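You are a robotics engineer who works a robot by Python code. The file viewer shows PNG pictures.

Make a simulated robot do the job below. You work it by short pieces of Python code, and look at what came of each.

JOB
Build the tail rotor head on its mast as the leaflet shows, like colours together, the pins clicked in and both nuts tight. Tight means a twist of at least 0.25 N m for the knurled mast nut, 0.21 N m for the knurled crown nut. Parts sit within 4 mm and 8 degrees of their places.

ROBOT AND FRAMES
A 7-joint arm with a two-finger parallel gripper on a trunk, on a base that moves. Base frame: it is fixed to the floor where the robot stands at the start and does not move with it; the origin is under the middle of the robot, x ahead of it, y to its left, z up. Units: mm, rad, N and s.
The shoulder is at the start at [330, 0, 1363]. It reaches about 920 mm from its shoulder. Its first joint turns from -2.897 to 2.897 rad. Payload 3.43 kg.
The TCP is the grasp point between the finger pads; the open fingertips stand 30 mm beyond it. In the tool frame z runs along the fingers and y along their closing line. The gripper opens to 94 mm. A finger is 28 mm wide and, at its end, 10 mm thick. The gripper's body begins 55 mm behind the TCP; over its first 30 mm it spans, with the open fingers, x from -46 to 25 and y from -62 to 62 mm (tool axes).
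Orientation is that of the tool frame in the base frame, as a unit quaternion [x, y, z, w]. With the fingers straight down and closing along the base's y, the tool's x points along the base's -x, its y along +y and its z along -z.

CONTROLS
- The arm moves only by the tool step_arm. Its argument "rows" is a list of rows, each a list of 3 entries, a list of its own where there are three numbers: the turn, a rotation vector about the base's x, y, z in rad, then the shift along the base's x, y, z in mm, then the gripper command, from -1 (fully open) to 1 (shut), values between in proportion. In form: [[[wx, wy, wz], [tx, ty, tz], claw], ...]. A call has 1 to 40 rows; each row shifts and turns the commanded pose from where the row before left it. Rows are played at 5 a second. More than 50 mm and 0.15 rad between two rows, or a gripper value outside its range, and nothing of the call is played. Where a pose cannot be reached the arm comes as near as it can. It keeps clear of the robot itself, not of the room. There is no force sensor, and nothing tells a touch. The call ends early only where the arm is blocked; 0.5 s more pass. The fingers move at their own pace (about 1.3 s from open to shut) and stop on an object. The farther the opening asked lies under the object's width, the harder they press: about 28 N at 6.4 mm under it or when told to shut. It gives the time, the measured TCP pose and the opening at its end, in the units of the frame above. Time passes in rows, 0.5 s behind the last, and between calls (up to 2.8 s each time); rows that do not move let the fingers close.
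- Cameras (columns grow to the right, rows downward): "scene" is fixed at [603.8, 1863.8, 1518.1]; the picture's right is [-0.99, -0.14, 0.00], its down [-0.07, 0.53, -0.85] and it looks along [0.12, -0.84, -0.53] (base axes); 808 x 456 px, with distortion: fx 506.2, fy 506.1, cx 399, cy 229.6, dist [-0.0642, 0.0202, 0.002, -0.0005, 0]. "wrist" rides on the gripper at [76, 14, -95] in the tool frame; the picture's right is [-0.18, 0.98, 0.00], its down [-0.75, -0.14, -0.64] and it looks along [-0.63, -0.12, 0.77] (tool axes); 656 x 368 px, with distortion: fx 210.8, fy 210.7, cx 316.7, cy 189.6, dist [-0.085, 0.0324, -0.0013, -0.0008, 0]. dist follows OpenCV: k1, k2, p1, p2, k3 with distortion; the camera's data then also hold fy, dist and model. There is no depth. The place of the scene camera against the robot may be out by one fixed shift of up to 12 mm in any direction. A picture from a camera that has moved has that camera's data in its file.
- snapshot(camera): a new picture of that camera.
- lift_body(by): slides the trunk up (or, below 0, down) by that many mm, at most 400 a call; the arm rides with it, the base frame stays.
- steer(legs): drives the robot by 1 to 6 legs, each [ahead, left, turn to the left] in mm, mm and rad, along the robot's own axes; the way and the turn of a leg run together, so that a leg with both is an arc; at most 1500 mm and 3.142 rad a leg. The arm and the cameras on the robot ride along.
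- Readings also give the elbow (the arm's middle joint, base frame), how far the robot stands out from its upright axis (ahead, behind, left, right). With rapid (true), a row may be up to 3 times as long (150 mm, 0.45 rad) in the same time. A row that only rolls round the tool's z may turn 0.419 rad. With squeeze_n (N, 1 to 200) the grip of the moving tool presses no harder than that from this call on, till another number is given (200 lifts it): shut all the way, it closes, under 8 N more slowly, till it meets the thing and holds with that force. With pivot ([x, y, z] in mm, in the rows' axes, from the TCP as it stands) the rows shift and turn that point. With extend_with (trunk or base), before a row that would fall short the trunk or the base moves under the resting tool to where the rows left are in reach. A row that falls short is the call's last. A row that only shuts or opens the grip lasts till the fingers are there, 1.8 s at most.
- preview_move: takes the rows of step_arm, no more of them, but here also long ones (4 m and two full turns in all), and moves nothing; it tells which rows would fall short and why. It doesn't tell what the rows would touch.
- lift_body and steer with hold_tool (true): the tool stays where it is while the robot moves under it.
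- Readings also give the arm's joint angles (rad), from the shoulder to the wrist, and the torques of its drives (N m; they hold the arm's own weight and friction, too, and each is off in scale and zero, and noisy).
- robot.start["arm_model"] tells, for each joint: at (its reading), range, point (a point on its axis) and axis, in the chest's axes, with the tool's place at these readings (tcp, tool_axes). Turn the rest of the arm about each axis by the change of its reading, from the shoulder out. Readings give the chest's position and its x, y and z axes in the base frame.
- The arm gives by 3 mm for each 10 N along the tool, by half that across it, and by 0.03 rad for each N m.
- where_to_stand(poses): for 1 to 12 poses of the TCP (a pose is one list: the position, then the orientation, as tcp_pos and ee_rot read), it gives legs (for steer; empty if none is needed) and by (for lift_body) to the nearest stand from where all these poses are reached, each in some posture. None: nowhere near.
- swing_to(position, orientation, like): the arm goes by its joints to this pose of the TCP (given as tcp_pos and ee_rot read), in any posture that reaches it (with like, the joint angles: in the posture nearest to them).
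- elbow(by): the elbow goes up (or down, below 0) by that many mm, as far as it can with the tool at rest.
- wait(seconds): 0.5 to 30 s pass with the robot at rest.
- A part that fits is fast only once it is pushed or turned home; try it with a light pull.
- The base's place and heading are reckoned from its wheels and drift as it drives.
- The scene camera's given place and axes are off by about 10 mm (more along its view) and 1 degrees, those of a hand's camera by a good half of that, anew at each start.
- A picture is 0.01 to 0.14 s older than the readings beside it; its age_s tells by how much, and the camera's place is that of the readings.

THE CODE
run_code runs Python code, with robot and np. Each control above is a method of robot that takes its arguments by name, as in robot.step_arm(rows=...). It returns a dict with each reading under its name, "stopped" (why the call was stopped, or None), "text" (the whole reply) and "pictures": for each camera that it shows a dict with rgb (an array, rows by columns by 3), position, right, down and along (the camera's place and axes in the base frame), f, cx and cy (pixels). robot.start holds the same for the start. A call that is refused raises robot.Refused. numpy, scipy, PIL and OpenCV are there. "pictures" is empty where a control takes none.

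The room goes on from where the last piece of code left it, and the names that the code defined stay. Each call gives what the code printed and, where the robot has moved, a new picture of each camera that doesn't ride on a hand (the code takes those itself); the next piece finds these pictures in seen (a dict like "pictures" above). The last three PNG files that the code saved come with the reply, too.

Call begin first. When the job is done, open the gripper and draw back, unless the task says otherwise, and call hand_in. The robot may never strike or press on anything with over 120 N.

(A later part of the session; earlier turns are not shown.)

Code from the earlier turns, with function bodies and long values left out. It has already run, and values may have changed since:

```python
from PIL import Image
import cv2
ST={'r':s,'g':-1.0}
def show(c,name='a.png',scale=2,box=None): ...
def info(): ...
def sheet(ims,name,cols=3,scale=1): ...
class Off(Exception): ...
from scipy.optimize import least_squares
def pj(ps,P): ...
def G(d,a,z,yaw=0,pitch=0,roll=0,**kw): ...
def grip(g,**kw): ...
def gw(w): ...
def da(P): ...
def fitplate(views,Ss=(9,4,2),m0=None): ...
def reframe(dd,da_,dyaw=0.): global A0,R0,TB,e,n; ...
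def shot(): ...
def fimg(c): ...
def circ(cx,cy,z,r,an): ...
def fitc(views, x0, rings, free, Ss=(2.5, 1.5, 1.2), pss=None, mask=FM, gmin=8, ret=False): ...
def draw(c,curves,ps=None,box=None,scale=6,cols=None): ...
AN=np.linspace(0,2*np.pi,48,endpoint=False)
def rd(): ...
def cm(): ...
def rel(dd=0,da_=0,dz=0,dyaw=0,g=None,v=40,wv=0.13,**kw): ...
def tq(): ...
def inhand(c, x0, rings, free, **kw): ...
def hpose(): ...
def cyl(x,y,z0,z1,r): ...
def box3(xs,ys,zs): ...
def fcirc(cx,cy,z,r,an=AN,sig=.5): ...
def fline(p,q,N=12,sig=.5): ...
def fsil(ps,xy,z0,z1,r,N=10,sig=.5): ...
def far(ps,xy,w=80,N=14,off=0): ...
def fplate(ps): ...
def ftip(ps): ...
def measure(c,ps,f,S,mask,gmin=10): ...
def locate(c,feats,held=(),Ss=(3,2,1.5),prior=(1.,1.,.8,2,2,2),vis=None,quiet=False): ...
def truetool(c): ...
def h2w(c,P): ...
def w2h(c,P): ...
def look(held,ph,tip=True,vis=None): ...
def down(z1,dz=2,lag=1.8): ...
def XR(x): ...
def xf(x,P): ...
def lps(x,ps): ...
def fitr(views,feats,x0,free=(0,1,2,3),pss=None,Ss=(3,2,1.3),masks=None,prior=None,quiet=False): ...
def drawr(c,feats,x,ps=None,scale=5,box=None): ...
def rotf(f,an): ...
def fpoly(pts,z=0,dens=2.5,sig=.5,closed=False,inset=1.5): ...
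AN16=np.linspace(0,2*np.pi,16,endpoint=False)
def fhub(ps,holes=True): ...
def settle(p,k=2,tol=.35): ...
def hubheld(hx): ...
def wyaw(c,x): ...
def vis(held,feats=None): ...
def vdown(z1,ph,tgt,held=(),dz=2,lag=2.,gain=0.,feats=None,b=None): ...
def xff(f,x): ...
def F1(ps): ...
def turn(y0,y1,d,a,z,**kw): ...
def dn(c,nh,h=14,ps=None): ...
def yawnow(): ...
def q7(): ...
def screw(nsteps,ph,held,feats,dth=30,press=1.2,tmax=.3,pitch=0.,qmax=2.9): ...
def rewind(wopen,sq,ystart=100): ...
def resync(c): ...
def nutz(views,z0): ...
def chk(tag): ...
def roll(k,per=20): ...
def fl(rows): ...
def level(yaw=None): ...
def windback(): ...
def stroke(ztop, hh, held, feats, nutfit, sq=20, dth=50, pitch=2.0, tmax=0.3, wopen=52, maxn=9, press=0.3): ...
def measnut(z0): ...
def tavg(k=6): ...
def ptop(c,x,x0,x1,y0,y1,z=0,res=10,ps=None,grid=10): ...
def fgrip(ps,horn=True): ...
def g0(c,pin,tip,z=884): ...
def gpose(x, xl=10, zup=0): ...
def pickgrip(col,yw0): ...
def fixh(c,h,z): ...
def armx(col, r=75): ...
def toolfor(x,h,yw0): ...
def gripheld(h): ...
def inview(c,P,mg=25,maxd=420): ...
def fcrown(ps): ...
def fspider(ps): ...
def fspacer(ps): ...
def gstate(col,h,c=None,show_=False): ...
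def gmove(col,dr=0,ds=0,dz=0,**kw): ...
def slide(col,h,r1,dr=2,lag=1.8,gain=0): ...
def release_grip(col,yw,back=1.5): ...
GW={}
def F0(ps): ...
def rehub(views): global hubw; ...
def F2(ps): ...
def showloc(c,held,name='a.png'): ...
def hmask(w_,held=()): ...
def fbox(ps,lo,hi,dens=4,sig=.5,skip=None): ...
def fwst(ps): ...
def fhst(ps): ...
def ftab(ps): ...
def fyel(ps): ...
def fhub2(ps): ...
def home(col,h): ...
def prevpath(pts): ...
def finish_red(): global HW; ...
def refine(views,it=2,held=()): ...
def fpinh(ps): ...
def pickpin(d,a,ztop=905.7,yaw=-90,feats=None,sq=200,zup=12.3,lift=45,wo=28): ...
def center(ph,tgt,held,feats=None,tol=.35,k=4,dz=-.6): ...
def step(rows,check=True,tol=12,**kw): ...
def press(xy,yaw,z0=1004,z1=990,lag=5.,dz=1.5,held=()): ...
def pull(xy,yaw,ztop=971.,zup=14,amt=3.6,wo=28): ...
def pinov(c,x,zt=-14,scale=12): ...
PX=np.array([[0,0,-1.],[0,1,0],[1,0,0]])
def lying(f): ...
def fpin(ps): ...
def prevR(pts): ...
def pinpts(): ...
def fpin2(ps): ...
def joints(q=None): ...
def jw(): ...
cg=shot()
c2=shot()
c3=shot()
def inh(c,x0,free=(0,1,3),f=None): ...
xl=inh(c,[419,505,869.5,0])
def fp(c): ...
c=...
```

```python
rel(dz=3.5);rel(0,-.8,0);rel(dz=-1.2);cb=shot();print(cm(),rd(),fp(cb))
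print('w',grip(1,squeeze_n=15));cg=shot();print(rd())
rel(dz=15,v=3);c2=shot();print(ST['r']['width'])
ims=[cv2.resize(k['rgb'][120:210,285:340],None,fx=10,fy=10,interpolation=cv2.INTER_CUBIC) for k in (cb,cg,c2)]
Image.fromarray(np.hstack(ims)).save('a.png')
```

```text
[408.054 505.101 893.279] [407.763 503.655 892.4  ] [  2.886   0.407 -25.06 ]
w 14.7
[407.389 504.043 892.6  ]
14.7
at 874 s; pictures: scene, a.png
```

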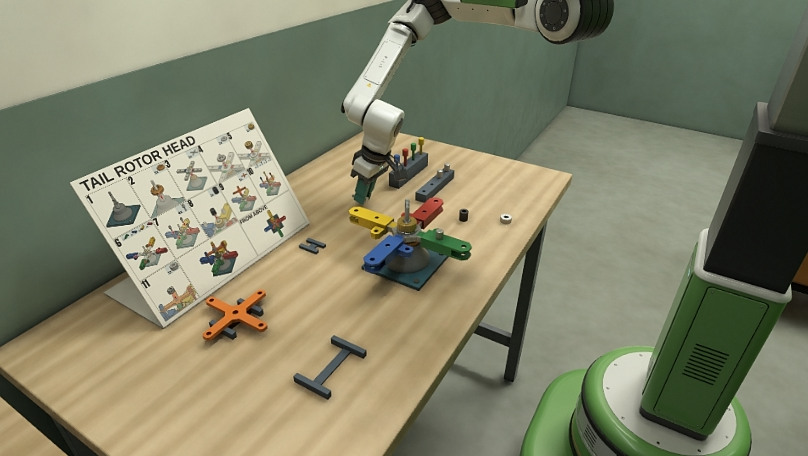

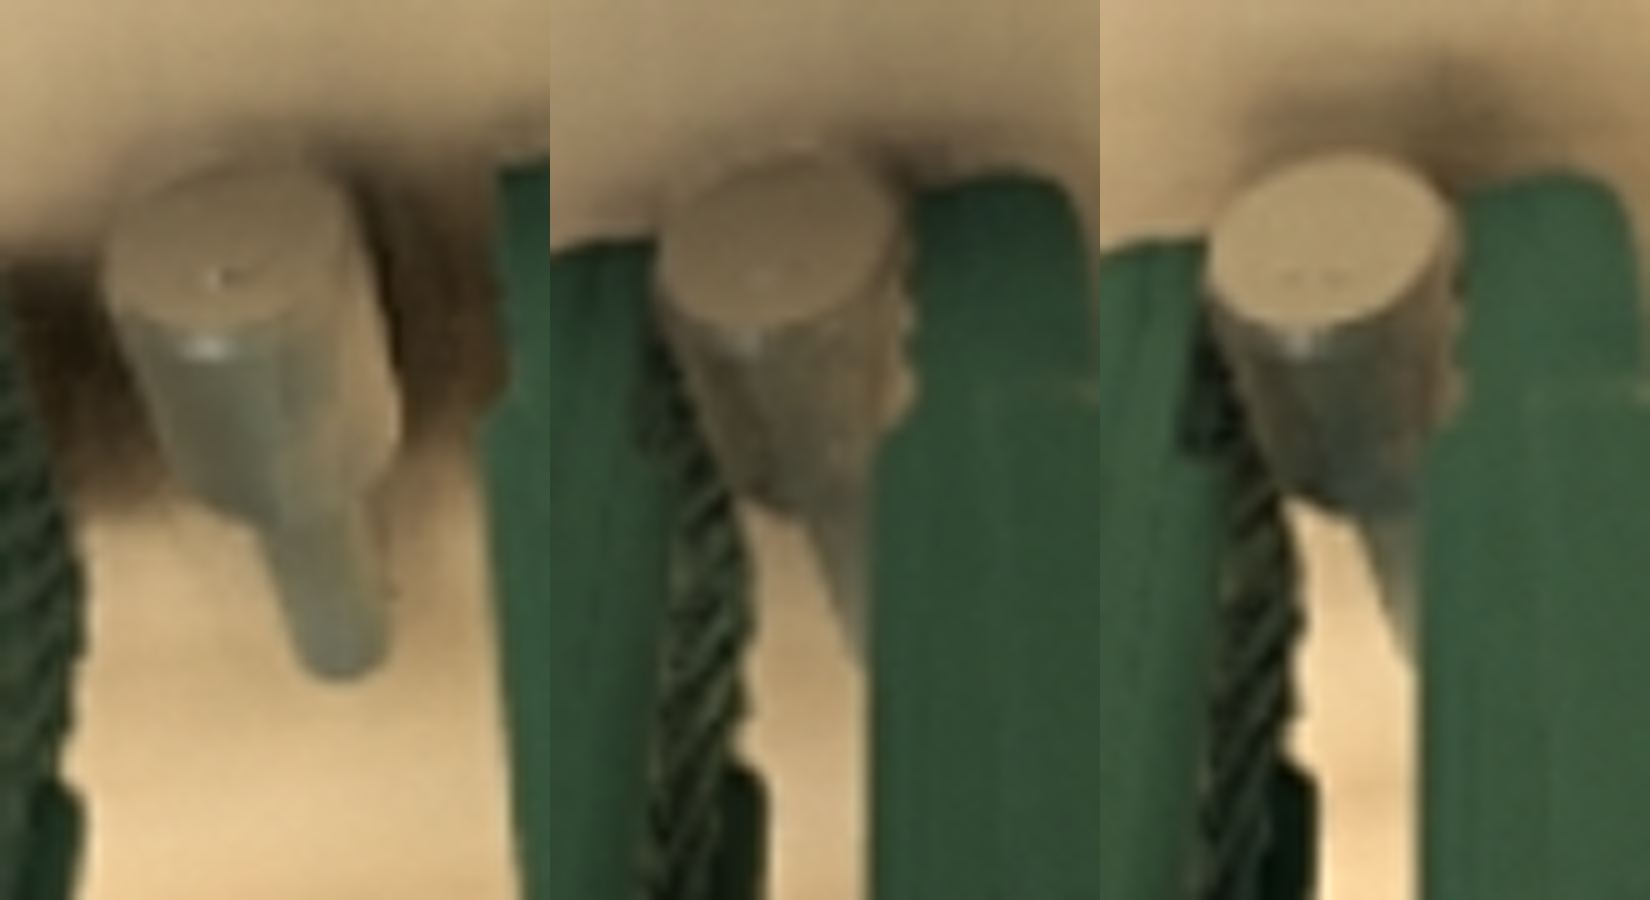

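```python
p_=np.radians(18);fw=np.array([np.cos(p_),0,-np.sin(p_)]);dn=np.array([-np.sin(p_),0,-np.cos(p_)])
def ftop(ps): return [fcirc(0,0,18,7.0,AN16,.4)]
xh=np.r_[24*dn+11*fw+[0,-.3,0],0,0,p_]
best=None
for s in (9,10,11,12,13):
    xh[:3]=24*dn+s*fw+[0,-.3,0];print(s,pj(hpose(),xf(xh,np.array([[0,0,18.]])@PX.T)).round(1))
print('seen',285+(1330-1100+.5)/10-.5,120+(240+.5)/10-.5)
G(380,500,950,0,18,v=12);G(330,490,960,-45,5,v=12,wv=.08);G(300,480,1000,-85,-10,v=12,wv=.08);print(ST['r']['width'])
G(260,490,1020,-85,-40,v=12,wv=.08);G(225,510,1025,-85,-72,v=12,wv=.08);print(ST['r']['width']);info()
c=shot();show(c,'a.png',2);print(jw()[0].round())
```

```text
9 [[305.7 143.2]]
10 [[306.  144.4]]
11 [[306.4 145.5]]
12 [[306.7 146.6]]
13 [[307.1 147.7]]
seen 307.55 143.55
14.7
14.7
t 883.9 tcp [ 225.3  509.6 1025.1] yaw -85.2 z [-0.076  0.949 -0.306] w 14.7 q [1.667, 0.972, -2.34, 2.075, -1.126, 0.848, -1.613] elb [  -1.   93. 1131.]
[[  -1.  386. 1462.]
 [  -1.  386. 1362.]
 [ -10.  294. 1299.]
 [  -2.   93. 1131.]
 [  82.  143. 1078.]
 [ 239.  315. 1088.]
 [ 234.  381. 1067.]
 [ 223.  509. 1025.]]
at 884 s; pictures: scene, a.png
```

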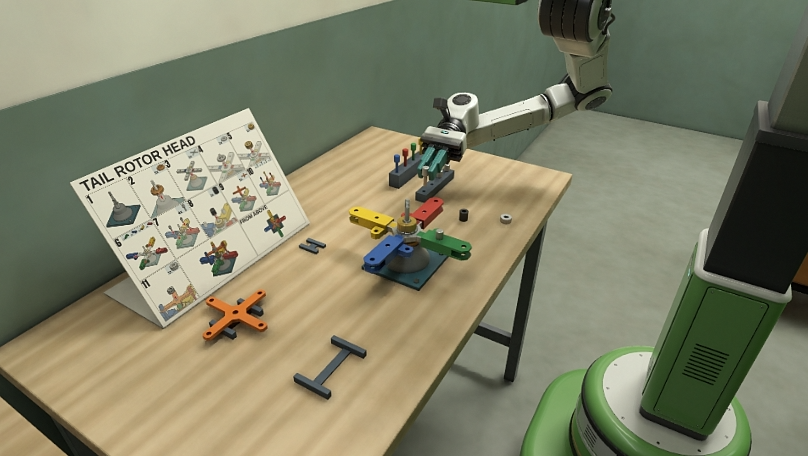

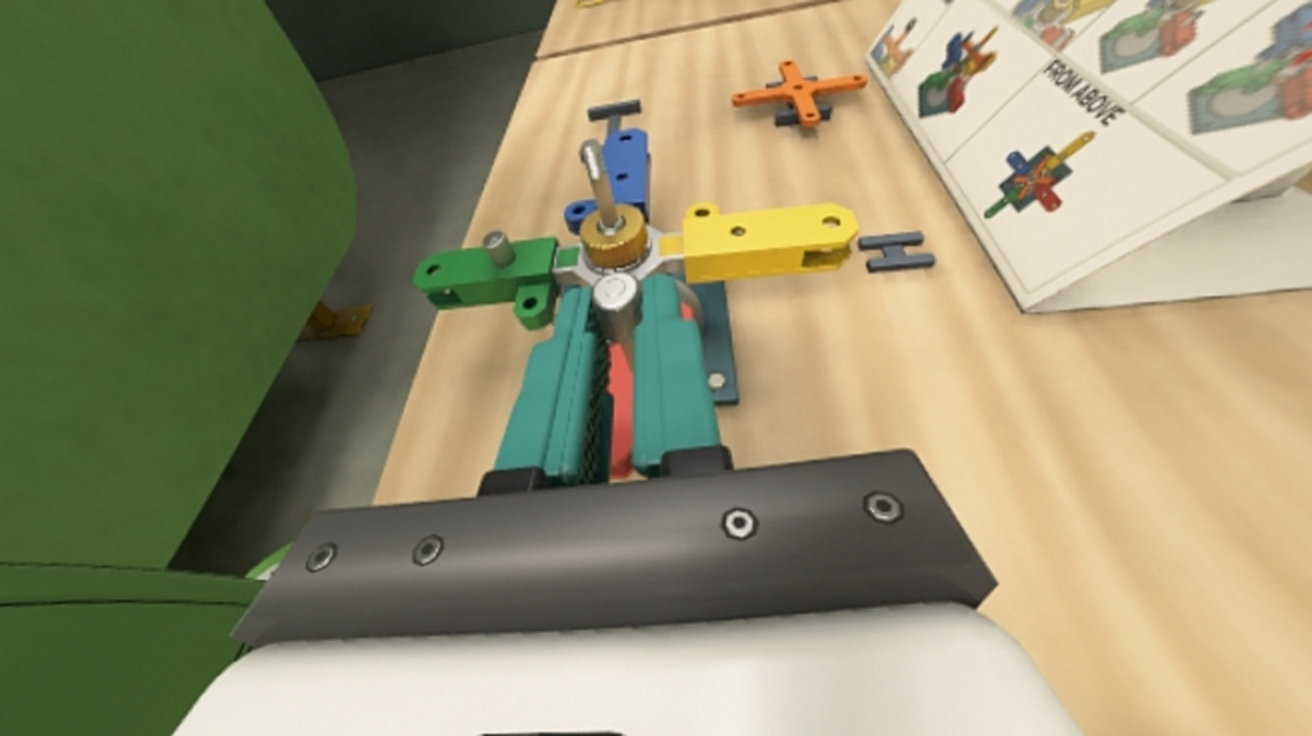

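```python
def handfit(c,s0=9.5,y0=.3,h=24.):
    hp=hpose();x=np.r_[h*dn+s0*fw+[0,y0,0],0,0,p_]
    for S in (2,1.3):
        l=lps(x,hp);f=lying(lambda ps:[fcirc(0,0,17.7,7.3,far(ps,(0,0),80,18),.4)])(l)[0];P,U,N,sg=measure(c,l,f,S,np.zeros((368,656),np.uint8))
        def r(y):
            xx=x.copy();xx[:3]=h*dn+y[0]*fw+[0,y[1],0];return ((pj(lps(xx,hp),P)-U)*N).sum(1)
        R=least_squares(r,[s0,y0],loss='cauchy',f_scale=.3);s0,y0=R.x;x[:3]=h*dn+s0*fw+[0,y0,0]
    print('s,y',R.x.round(2),len(P),np.median(abs(R.fun)).round(2));return x
xh=handfit(c)
ph=xf(xh,np.array([[0,0,-28.]])@PX.T)[0];print(ph)
pheld2=[xf(xh,cyl(0,0,0,19,8.5)@PX.T),xf(xh,cyl(0,0,-29,0,5)@PX.T)]
locate(c,F2,pheld2,prior=(1.2,1.2,1.2,2,2,2))
im=draw(c,[xf(xh,P@PX.T) for P in pinpts()[:2]]+[xf(xh,circ(0,0,-28,4,AN)@PX.T)],hpose(),box=[285,125,340,200],scale=12)
Image.fromarray(im).save('b.png');showloc(c,pheld2)
print(h2w(c,ph),h2w(c,xh[:3]))
```

```text
s,y [10.38  0.72] 16 0.19
[ 29.083   0.724 -34.685]
loc dl [-0.43  1.29  1.28 -0.19  1.88 -0.38] n 689 med 0.24 sd [0.13 0.15 0.16]
[222.514 535.202 988.334] [ 222.541  535.121 1016.334]
at 884 s; pictures: b.png, a.png
```

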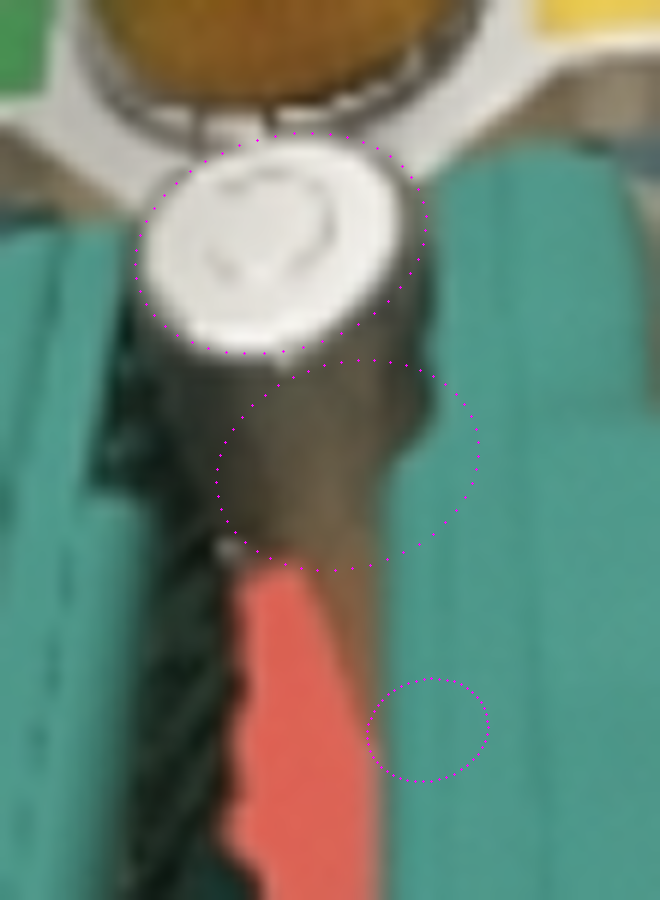

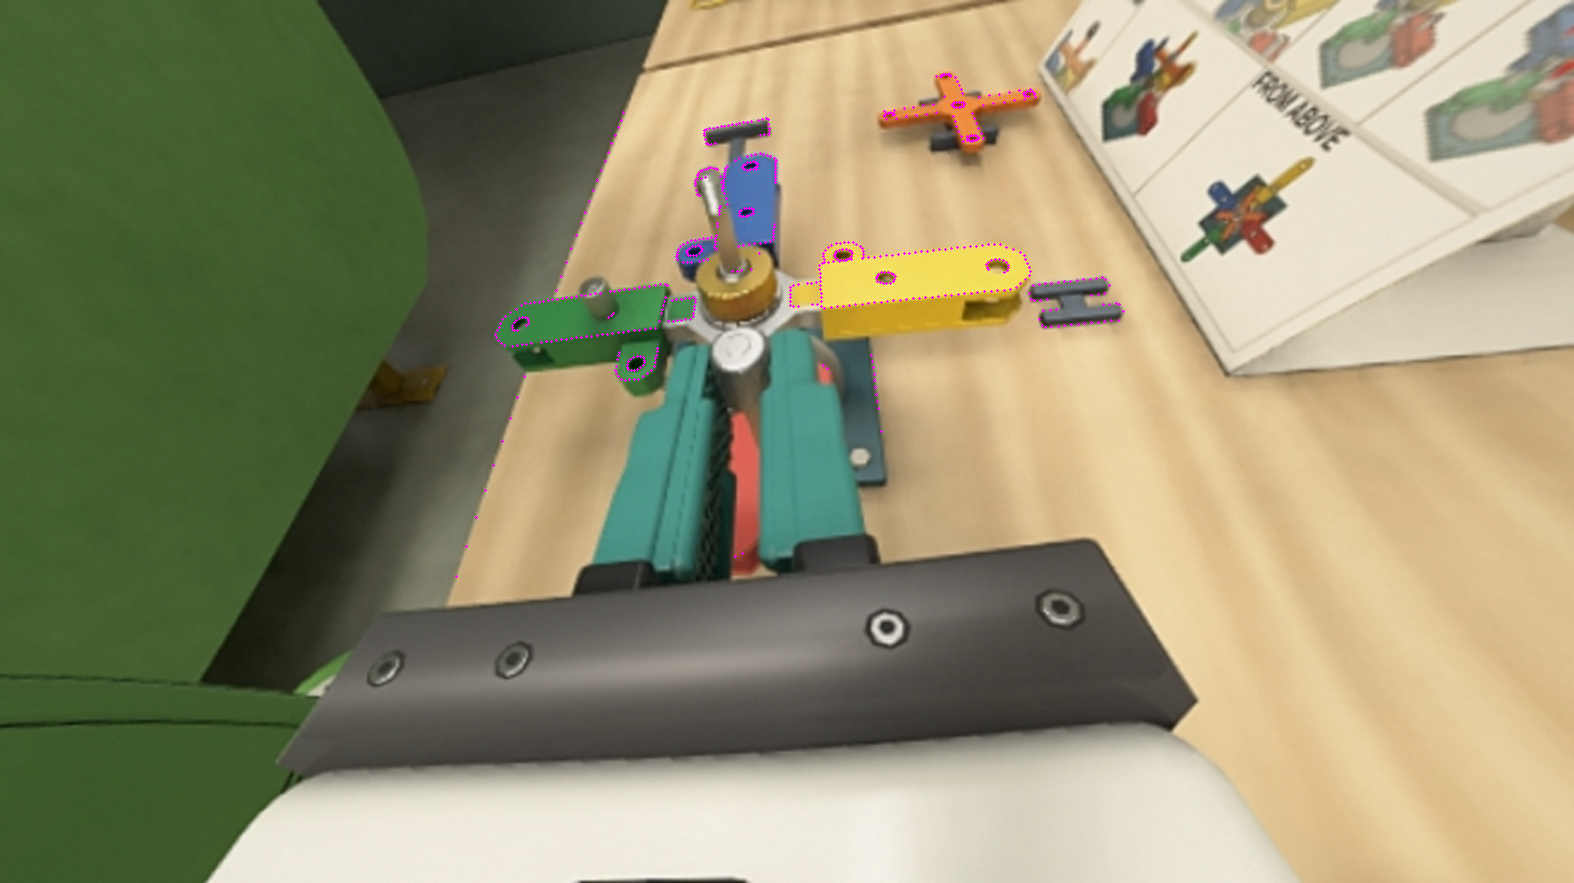

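```python
ph[1]=.45;tg=GW['red'][:2];P=h2w(c,ph)
rel(tg[0]-P[0],tg[1]-P[1],-12,v=10);rel(dz=-15,v=6);print(jw()[0].round()[3:])
c=center(ph,tg,pheld2);print(ST['r']['width'],h2w(c,ph),cm());show(c,'a.png',2)
```

```text
[[   2.  111. 1110.]
 [  78.  171. 1053.]
 [ 217.  358. 1061.]
 [ 211.  424. 1039.]
 [ 201.  553.  998.]]
err [-0.58 -0.19] z 960.2 [-0.7  1.3  0.5]
err [-0.22 -0.14] z 960.1 [-0.6  1.4  1. ]
14.7 [199.063 579.338 960.106] [201.167 553.827 997.379]
at 887 s; pictures: scene, a.png
```

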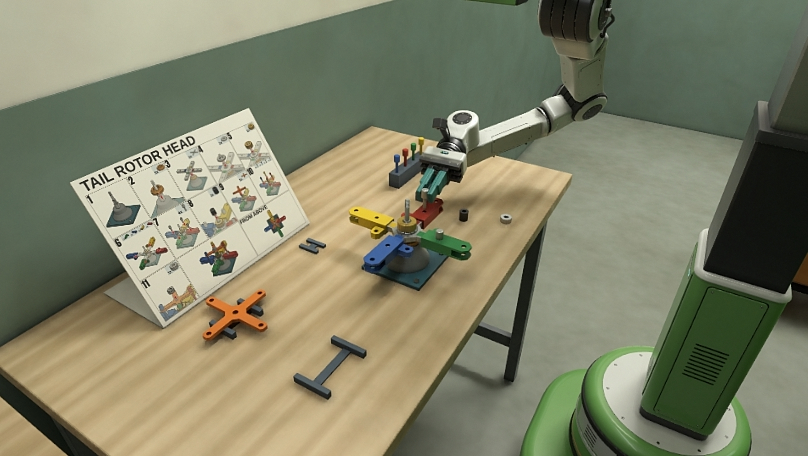

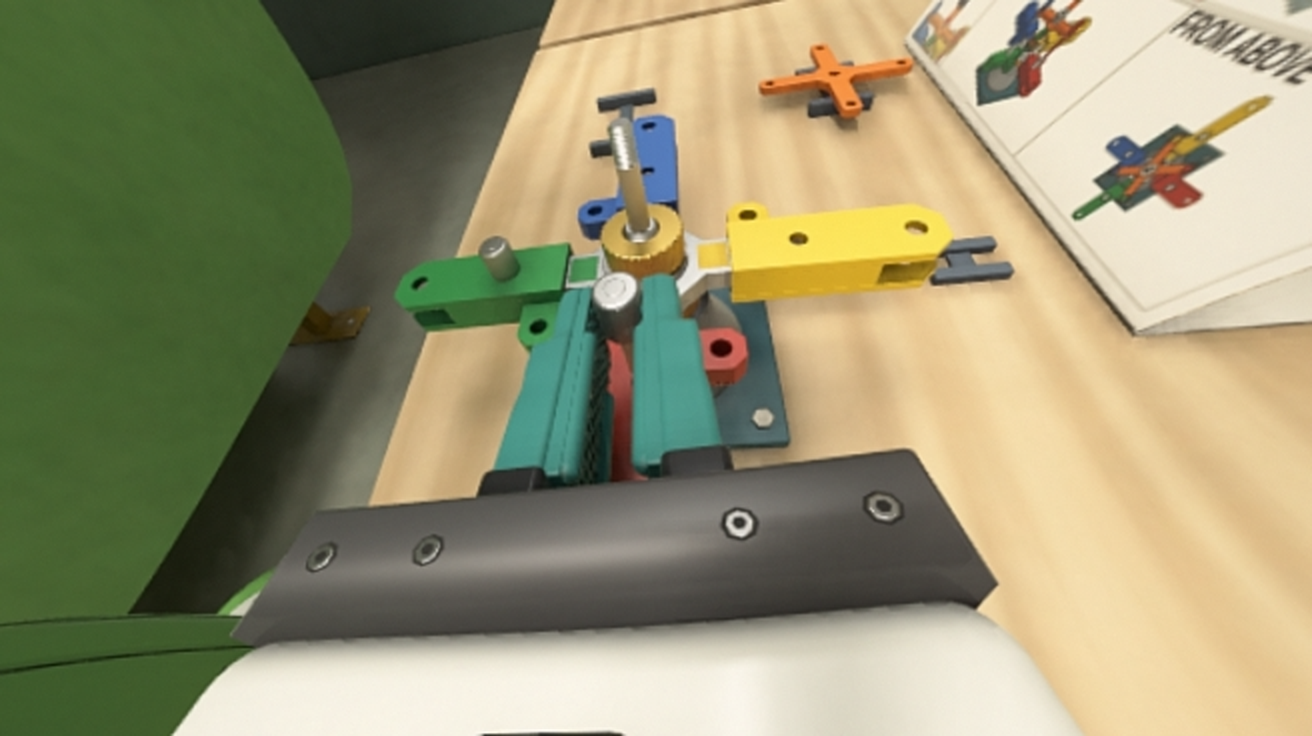

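```python
b=None
while cm()[2]>976.5:
    rel(dz=-1.7);c=vis(pheld2,F2);P=h2w(c,ph);p=truetool(c)[1];l=p[2]-cm()[2];b=l if b is None else b
    print('cmd %.1f'%cm()[2],(P-[*tg,0]).round(2),'lag %.1f'%(l-b),ST['r']['width'],end=' ');x=handfit(c)
    if l-b>1.6 or np.linalg.norm(x[:3]-xh[:3])>.8: print('STOP');break
    er=tg-P[:2]
    if np.abs(er).max()>.5 and P[2]>955: rel(*(er*.6),0)
show(c,'a.png',2)
```

```text
cmd 995.7 [  0.34   0.08 958.75] lag 0.0 14.7 s,y [10.15  0.88] 16 0.14
cmd 994.0 [  0.6    0.17 956.35] lag -0.7 14.7 s,y [10.16  0.86] 16 0.14
cmd 992.3 [ -0.7   0.6 954.6] lag -0.7 14.7 s,y [10.17  0.8 ] 18 0.18
cmd 990.6 [ -0.61   0.58 953.21] lag -0.4 14.7 s,y [10.16  0.82] 17 0.17
cmd 988.9 [ -0.5    0.71 951.82] lag -0.1 14.7 s,y [10.11  0.81] 15 0.19
cmd 987.2 [ -0.31   0.62 949.74] lag -0.5 14.7 s,y [10.25  0.71] 15 0.2
cmd 985.5 [ -0.14   0.41 948.46] lag -0.1 14.7 s,y [10.41  0.47] 17 0.15
cmd 983.8 [  0.05   0.38 947.21] lag 0.4 14.7 s,y [10.4   0.47] 18 0.25
cmd 982.1 [  0.03   0.62 945.29] lag 0.2 14.7 s,y [10.48  0.35] 18 0.3
cmd 980.4 [ -0.52  -0.08 943.93] lag 0.5 14.7 s,y [10.53  0.12] 16 0.16
cmd 978.7 [ -0.46  -0.09 942.32] lag 0.5 14.7 s,y [10.46  0.18] 17 0.21
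cmd 977.0 [ -0.47  -0.15 941.64] lag 1.5 14.7 s,y [10.45  0.15] 17 0.16
cmd 975.3 [ -0.51   0.01 938.75] lag 0.4 14.7 s,y [10.34  0.23] 17 0.18
at 895 s; pictures: scene, a.png
```

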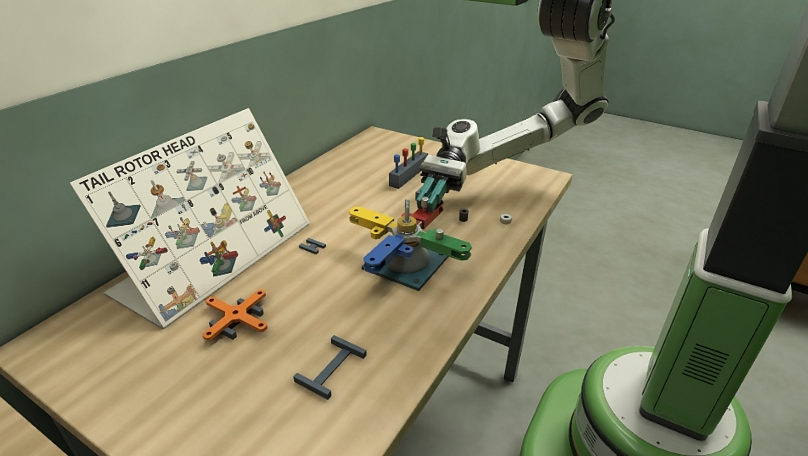

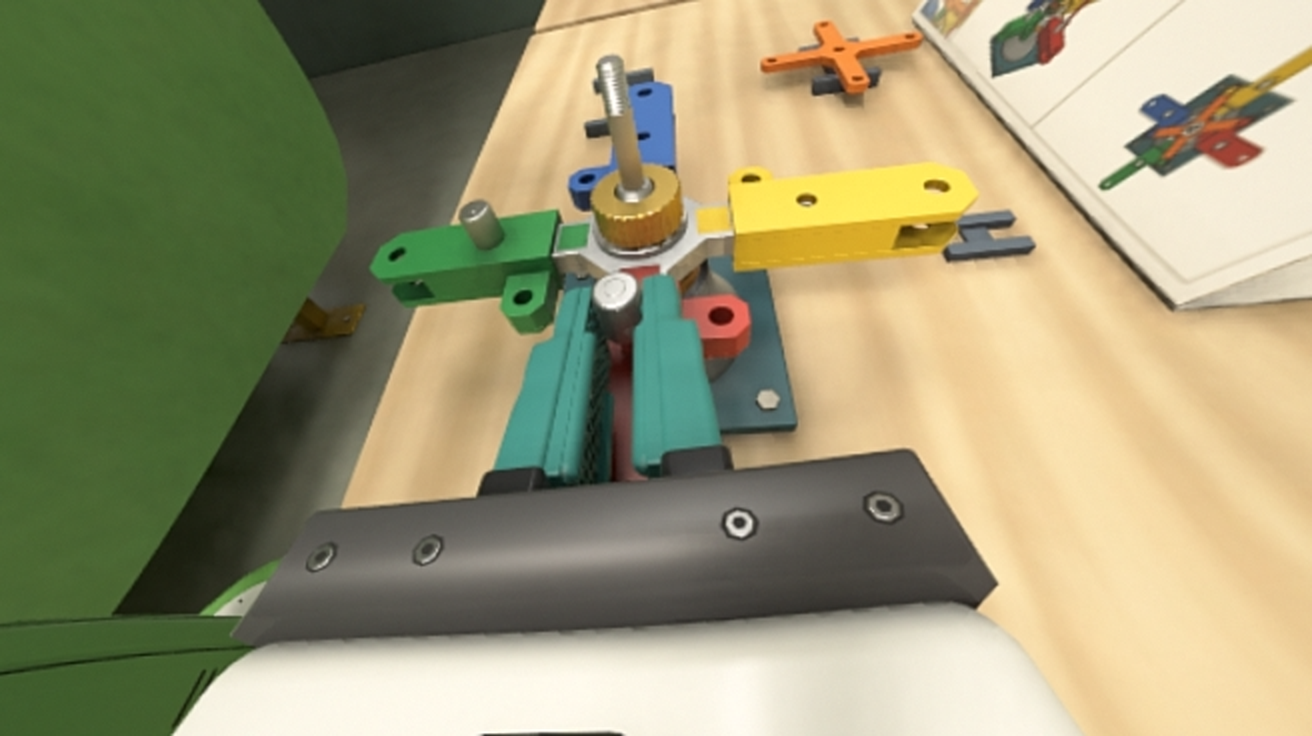

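```python
grip(gw(30));c1=vis([],F2)
rel(2,-22,14,v=6);rel(2,-20,40,v=12)
G(225,500,1050,-85,-45,v=15,wv=.1);G(225,490,1070,-85,0,v=15,wv=.12);info()
G(199,560,1075,-85,0,v=20);c=vis([],F2)
sheet([c1,c],'a.png',cols=2,scale=1.4)
x=fitr([c1],fpinh,[*tg,981],free=(2,),Ss=(6,4,2,1.3));x=fitr([c],fpinh,[*tg,x[2]],free=(2,))
```

```text
t 901.8 tcp [ 224.3  489.5 1070. ] yaw -85.2 z [ 0.004 -0.    -1.   ] w 29.7 q [0.663, 1.618, -1.908, 2.41, -1.798, 1.312, 0.113] elb [ 314.  185. 1368.]
fit [198.85 579.2  985.06] [0. 0. 0.] med 0.36 n 18
fit [198.85 579.2  987.96] [0. 0. 0.] med 0.27 n 21
at 903 s; pictures: scene, a.png
```

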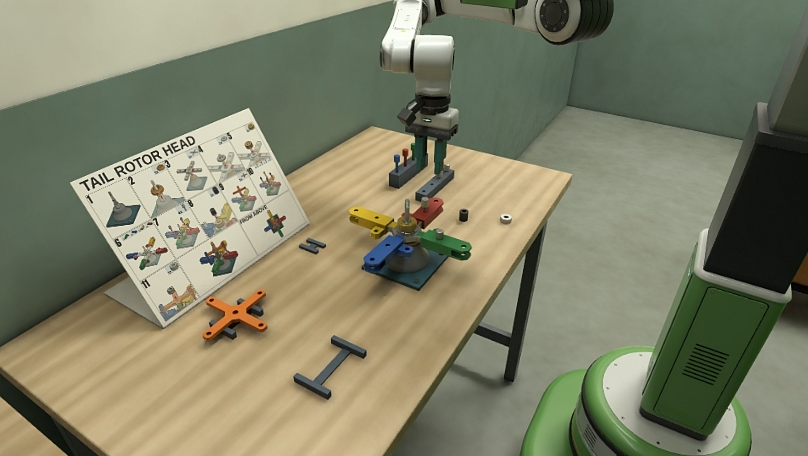

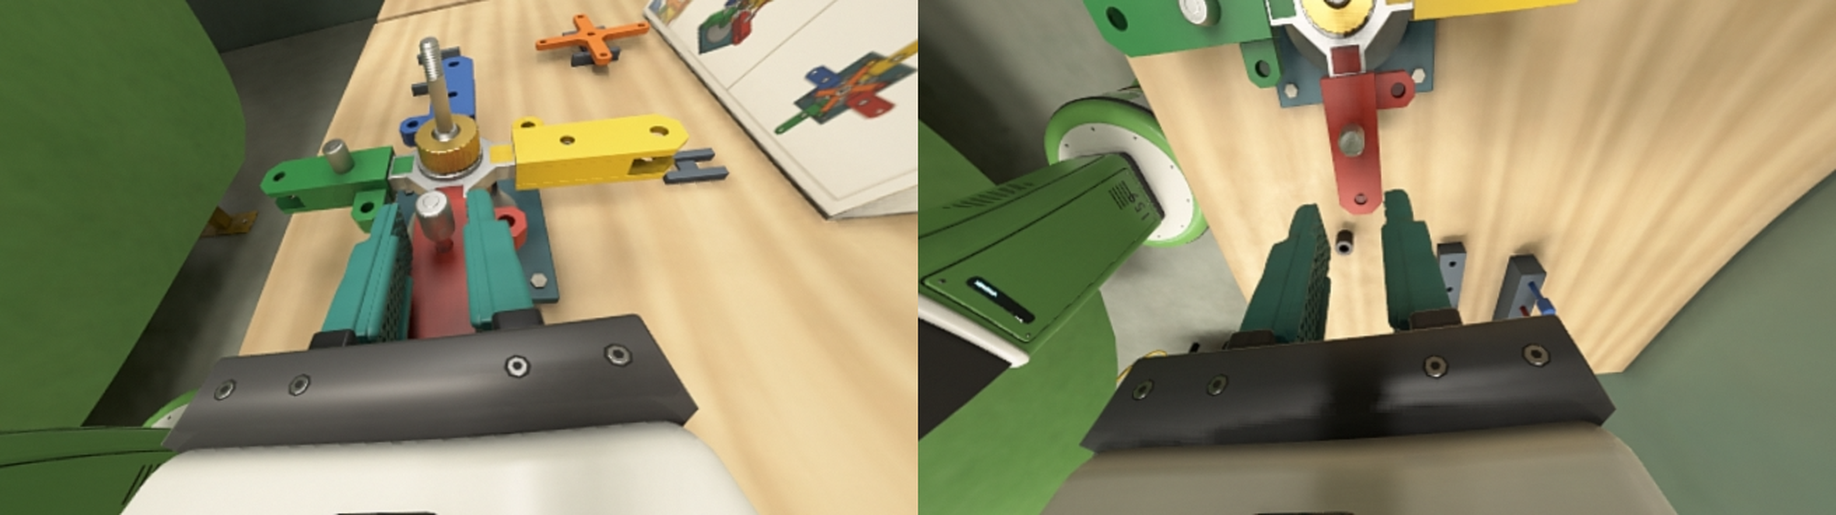

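```python
robot_sq=grip(1,squeeze_n=200)
c=press(GW['red'][:2]+[.4,-.3],-90,z0=1019,z1=990,lag=7,dz=1.6);show(c,'a.png',2)
```

```text
b -0.11 [-1.3  0.4]
cmd 1017.4 vis 1018.57 lag 1.3 [-1.7  1.7 -0.2] [-0.4 -0.5 -0.5 -0.4 -0.1 -0.1 -0. ]
cmd 1015.8 vis 1016.05 lag 0.4 [-0.3 -1.2 -0.4] [-0.2  0.1 -0.4  0.  -0.1  0.   0. ]
cmd 1014.2 vis 1014.28 lag 0.2 [-0.7 -1.   0.1] [-1.  -0.7 -0.3 -0.7  0.  -0.   0.1]
cmd 1012.6 vis 1013.66 lag 1.2 [-0.7  0.9  0.5] [-0.9  0.1 -0.4 -0.8 -0.3 -0.  -0. ]
cmd 1011.0 vis 1012.41 lag 1.5 [-0.9  0.9  1.7] [ 0.2 -0.4 -1.2 -0.7 -0.3 -0.   0.1]
cmd 1009.4 vis 1011.05 lag 1.8 [-1.4  0.5  1.1] [-0.6 -0.2 -0.8 -0.7 -0.3  0.1  0.1]
cmd 1007.8 vis 1010.24 lag 2.6 [-1.2  0.6  2.8] [-0.1 -1.  -1.7 -1.9 -0.6 -0.1  0.1]
cmd 1006.2 vis 1010.15 lag 4.1 [0.3 0.8 3. ] [ 0.7 -1.2 -2.3 -1.2 -0.6  0.1 -0. ]
cmd 1004.6 vis 1009.25 lag 4.8 [-0.7  1.6  3.5] [-0.5 -0.6 -2.6 -1.2 -0.7  0.1  0.2]
cmd 1003.0 vis 1005.74 lag 2.9 [-0.1  0.5  2.6] [-0.9 -1.  -2.3 -1.8 -0.7  0.  -0. ]
cmd 1001.4 vis 1004.52 lag 3.3 [0.9 1.1 3.3] [-0.8 -1.4 -2.  -1.4 -0.7 -0.1  0.1]
cmd 999.8 vis 1002.03 lag 2.4 [-1.1  0.3  2. ] [-0.9 -1.6 -1.6 -1.6 -0.6 -0.1  0. ]
cmd 998.2 vis 1001.73 lag 3.7 [-1.1  0.6  1.7] [-1.1 -1.2 -1.6 -1.1 -0.7 -0.2  0. ]
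cmd 996.6 vis 1000.63 lag 4.2 [-0.2  0.2  3.7] [-1.  -1.5 -2.7 -1.  -0.8 -0.2  0.1]
cmd 995.0 vis 1000.58 lag 5.7 [-0.3  0.2  5.3] [-0.4 -1.9 -2.9 -0.3 -0.8 -0.2  0.1]
cmd 993.4 vis 1000.48 lag 7.2 [-0.3  0.2  6.8] [-0.5 -2.8 -4.4 -2.1 -1.  -0.4  0.1]
at 917 s; pictures: scene, a.png
```

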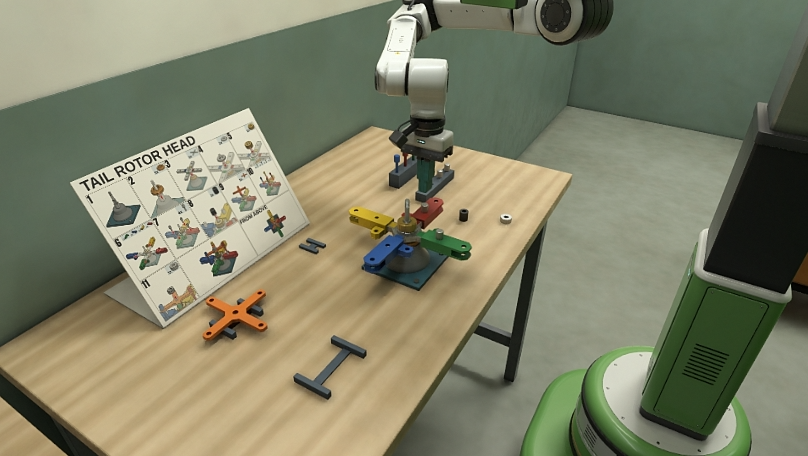

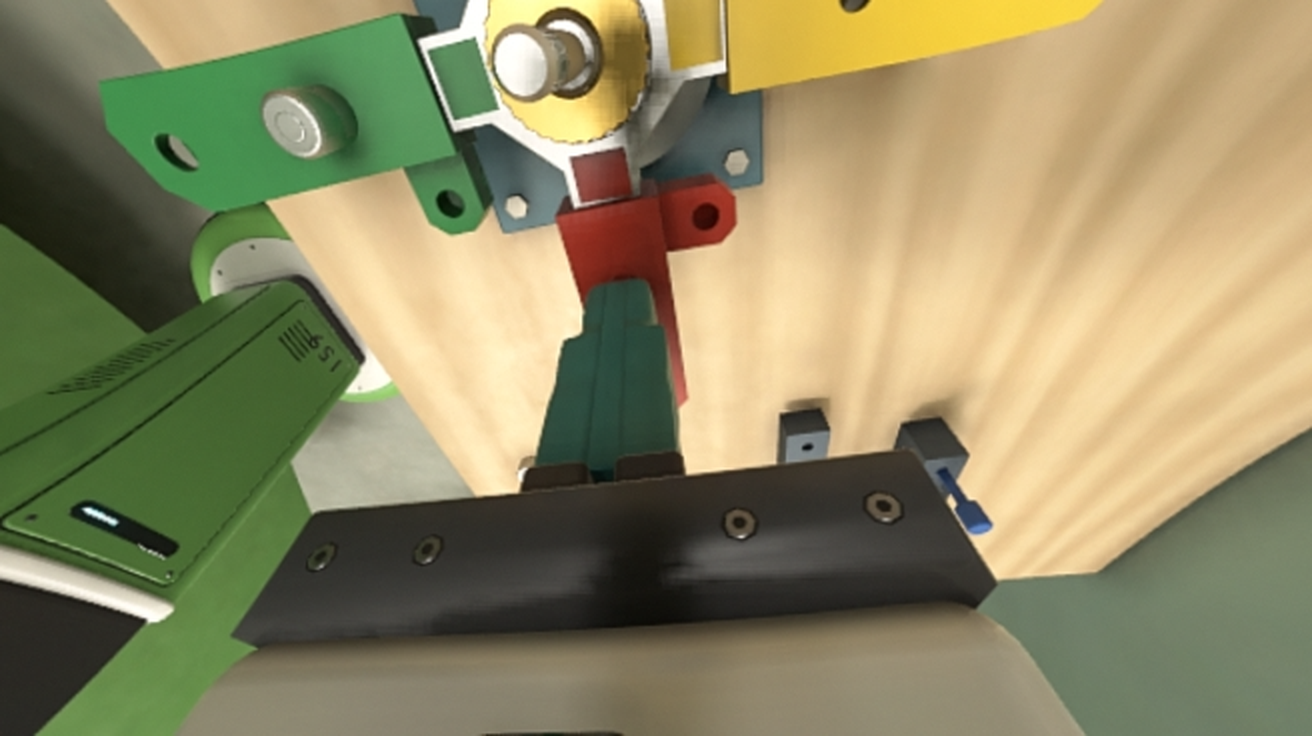

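```python
c=pull(GW['red'][:2],-90,amt=4.2)
G(199,560,1040,-90,v=20)
G(300,300.5,1010,-90,v=35)
G(300,300.5,970,-90,v=20)
c0,cg,c2=pickpin(299.6,300.2,zup=12.2,sq=20)
ims=[pinov(k,[0,.3],zt=-12.2,scale=10) for k in (c0,cg,c2)]
Image.fromarray(np.hstack(ims)).save('b.png');info()
```

```text
fit [  0.17   0.21 -14.  ] [0. 0. 0.] med 0.29 n 20
[-0.79  0.38 14.74]
w 14.6
z0 986.5542640103612 1.575363535368183
cmd 986.4 rose -0.01 lag -1.4 [-0.3  0.8  0.6  0.3  0.2 -0.  -0. ]
cmd 987.8 rose 0.74 lag -2.1 [-0.   1.4  1.4  0.9  0.2  0.1 -0. ]
cmd 989.2 rose 0.47 lag -3.7 [0.  0.8 1.2 2.  0.9 0.1 0. ]
fit [298.87 300.6  905.7 ] [0. 0. 0.] med 0.24 n 17
fit [  0.15   0.63 -12.2 ] [0. 0. 0.] med 0.32 n 19
w 14.6 z -11.299999999999955 [ 1.95 16.    8.11  3.56  1.09  0.51  0.04]
[ 1.18 16.62  8.47  4.08  1.02  0.24 -0.03] [ 0.405  0.025 -0.079]
14.6
t 937.4 tcp [299.5 300.1 962.5] yaw -90.2 z [-0.002 -0.003 -1.   ] w 14.6 q [1.11, 1.663, -2.258, 2.075, -1.857, 0.932, -0.539] elb [ 188.   66. 1372.]
at 937 s; pictures: scene, b.png
```

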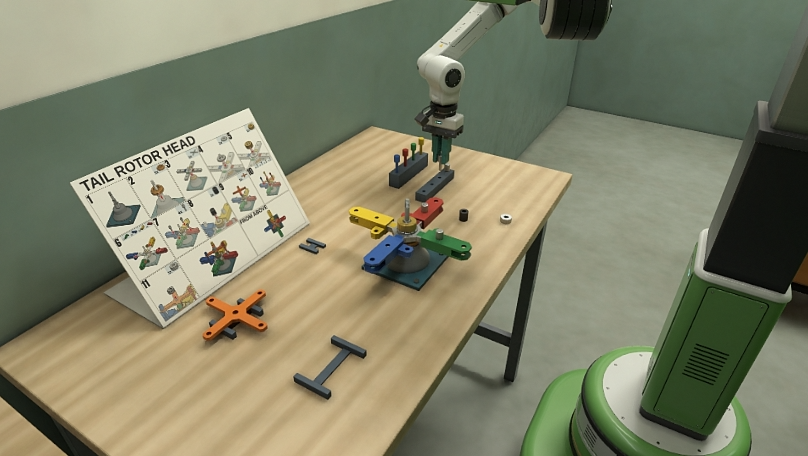

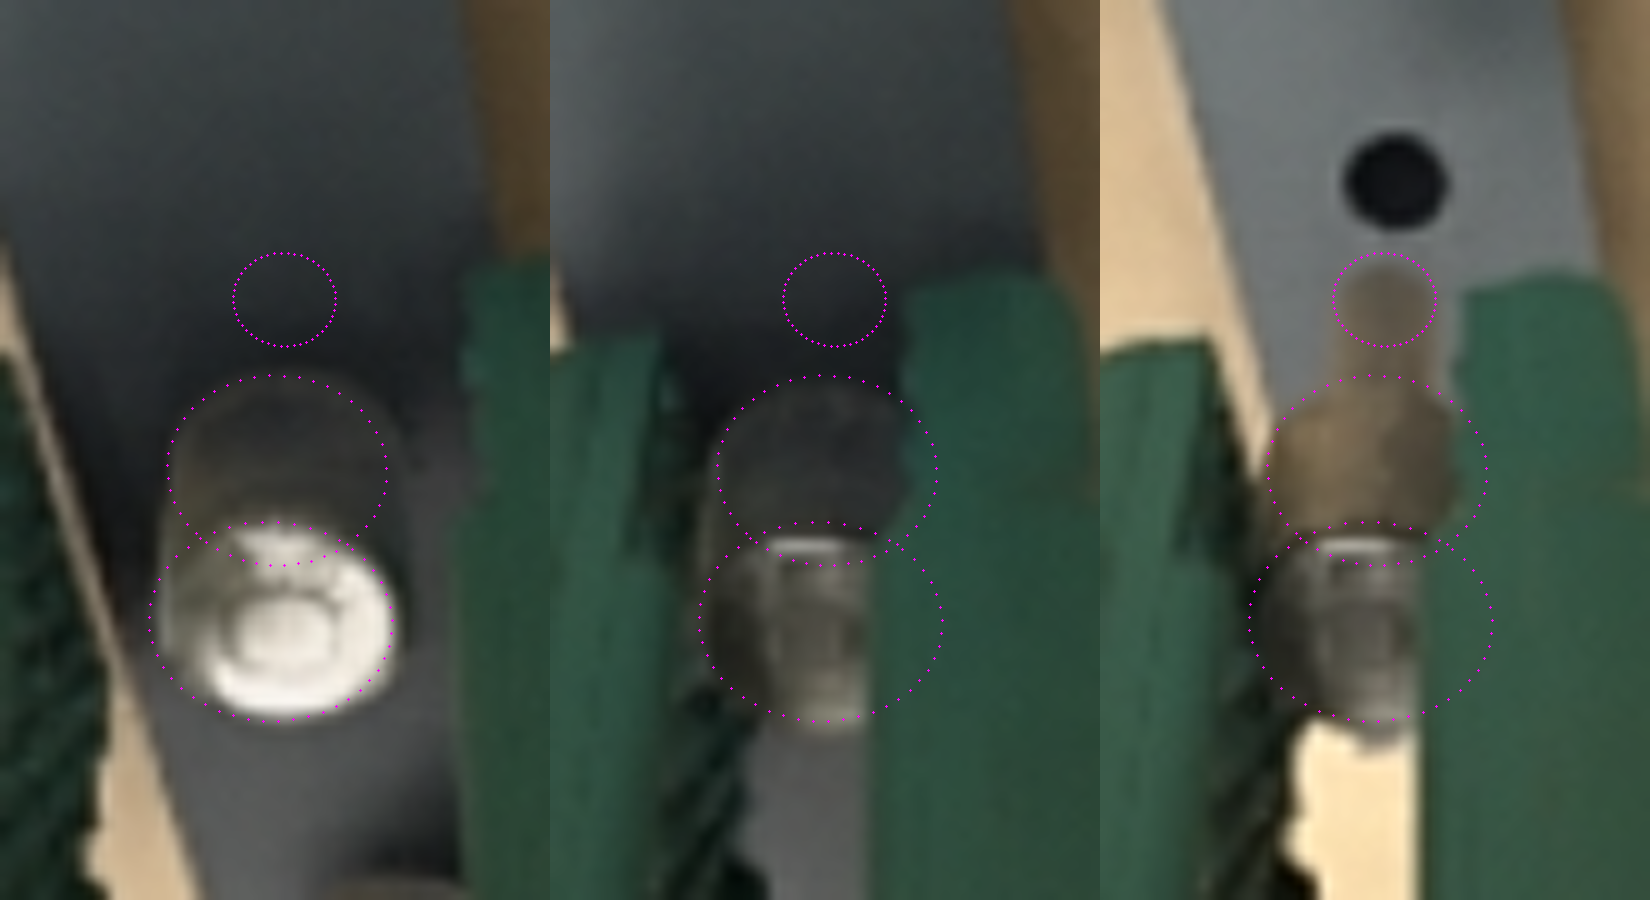

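```python
def carry(pts,yaw,v=14,wmin=5):
    for p in pts:
        y=p[3] if len(p)>3 else yaw
        G(*p[:3],y,v=v,wv=.1,settle=0);w=ST['r']['width'];print(np.round(p),w)
        if w<wmin: raise Off('lost')
ph=np.array([.4,.4,-57.5]);pheld=[cyl(0,0,-31,-10,8.5),cyl(0,0,-59,-30,5.2)]
tg=GW['blue'][:2]
carry([(300,450,965),(300,540,1030),(290,730,1030),(*tg,1030),(*tg,1018)],-90)
c=center(ph,tg,pheld)
Image.fromarray(pinov(c,[.4,.4],zt=-11.5,scale=10)).save('b.png');show(c,'a.png',2)
```

```text
[300 450 965] 14.6
[ 300  540 1030] 14.6
[ 290  730 1030] 14.6
[ 199.  728. 1030.] 14.6
[ 199.  728. 1018.] 14.6
err [1.17 0.09] z 960.3 [-1.5  0.5 -0.2]
err [-0.32  0.29] z 959.8 [-1.   0.1 -0.1]
at 948 s; pictures: scene, b.png, a.png
```

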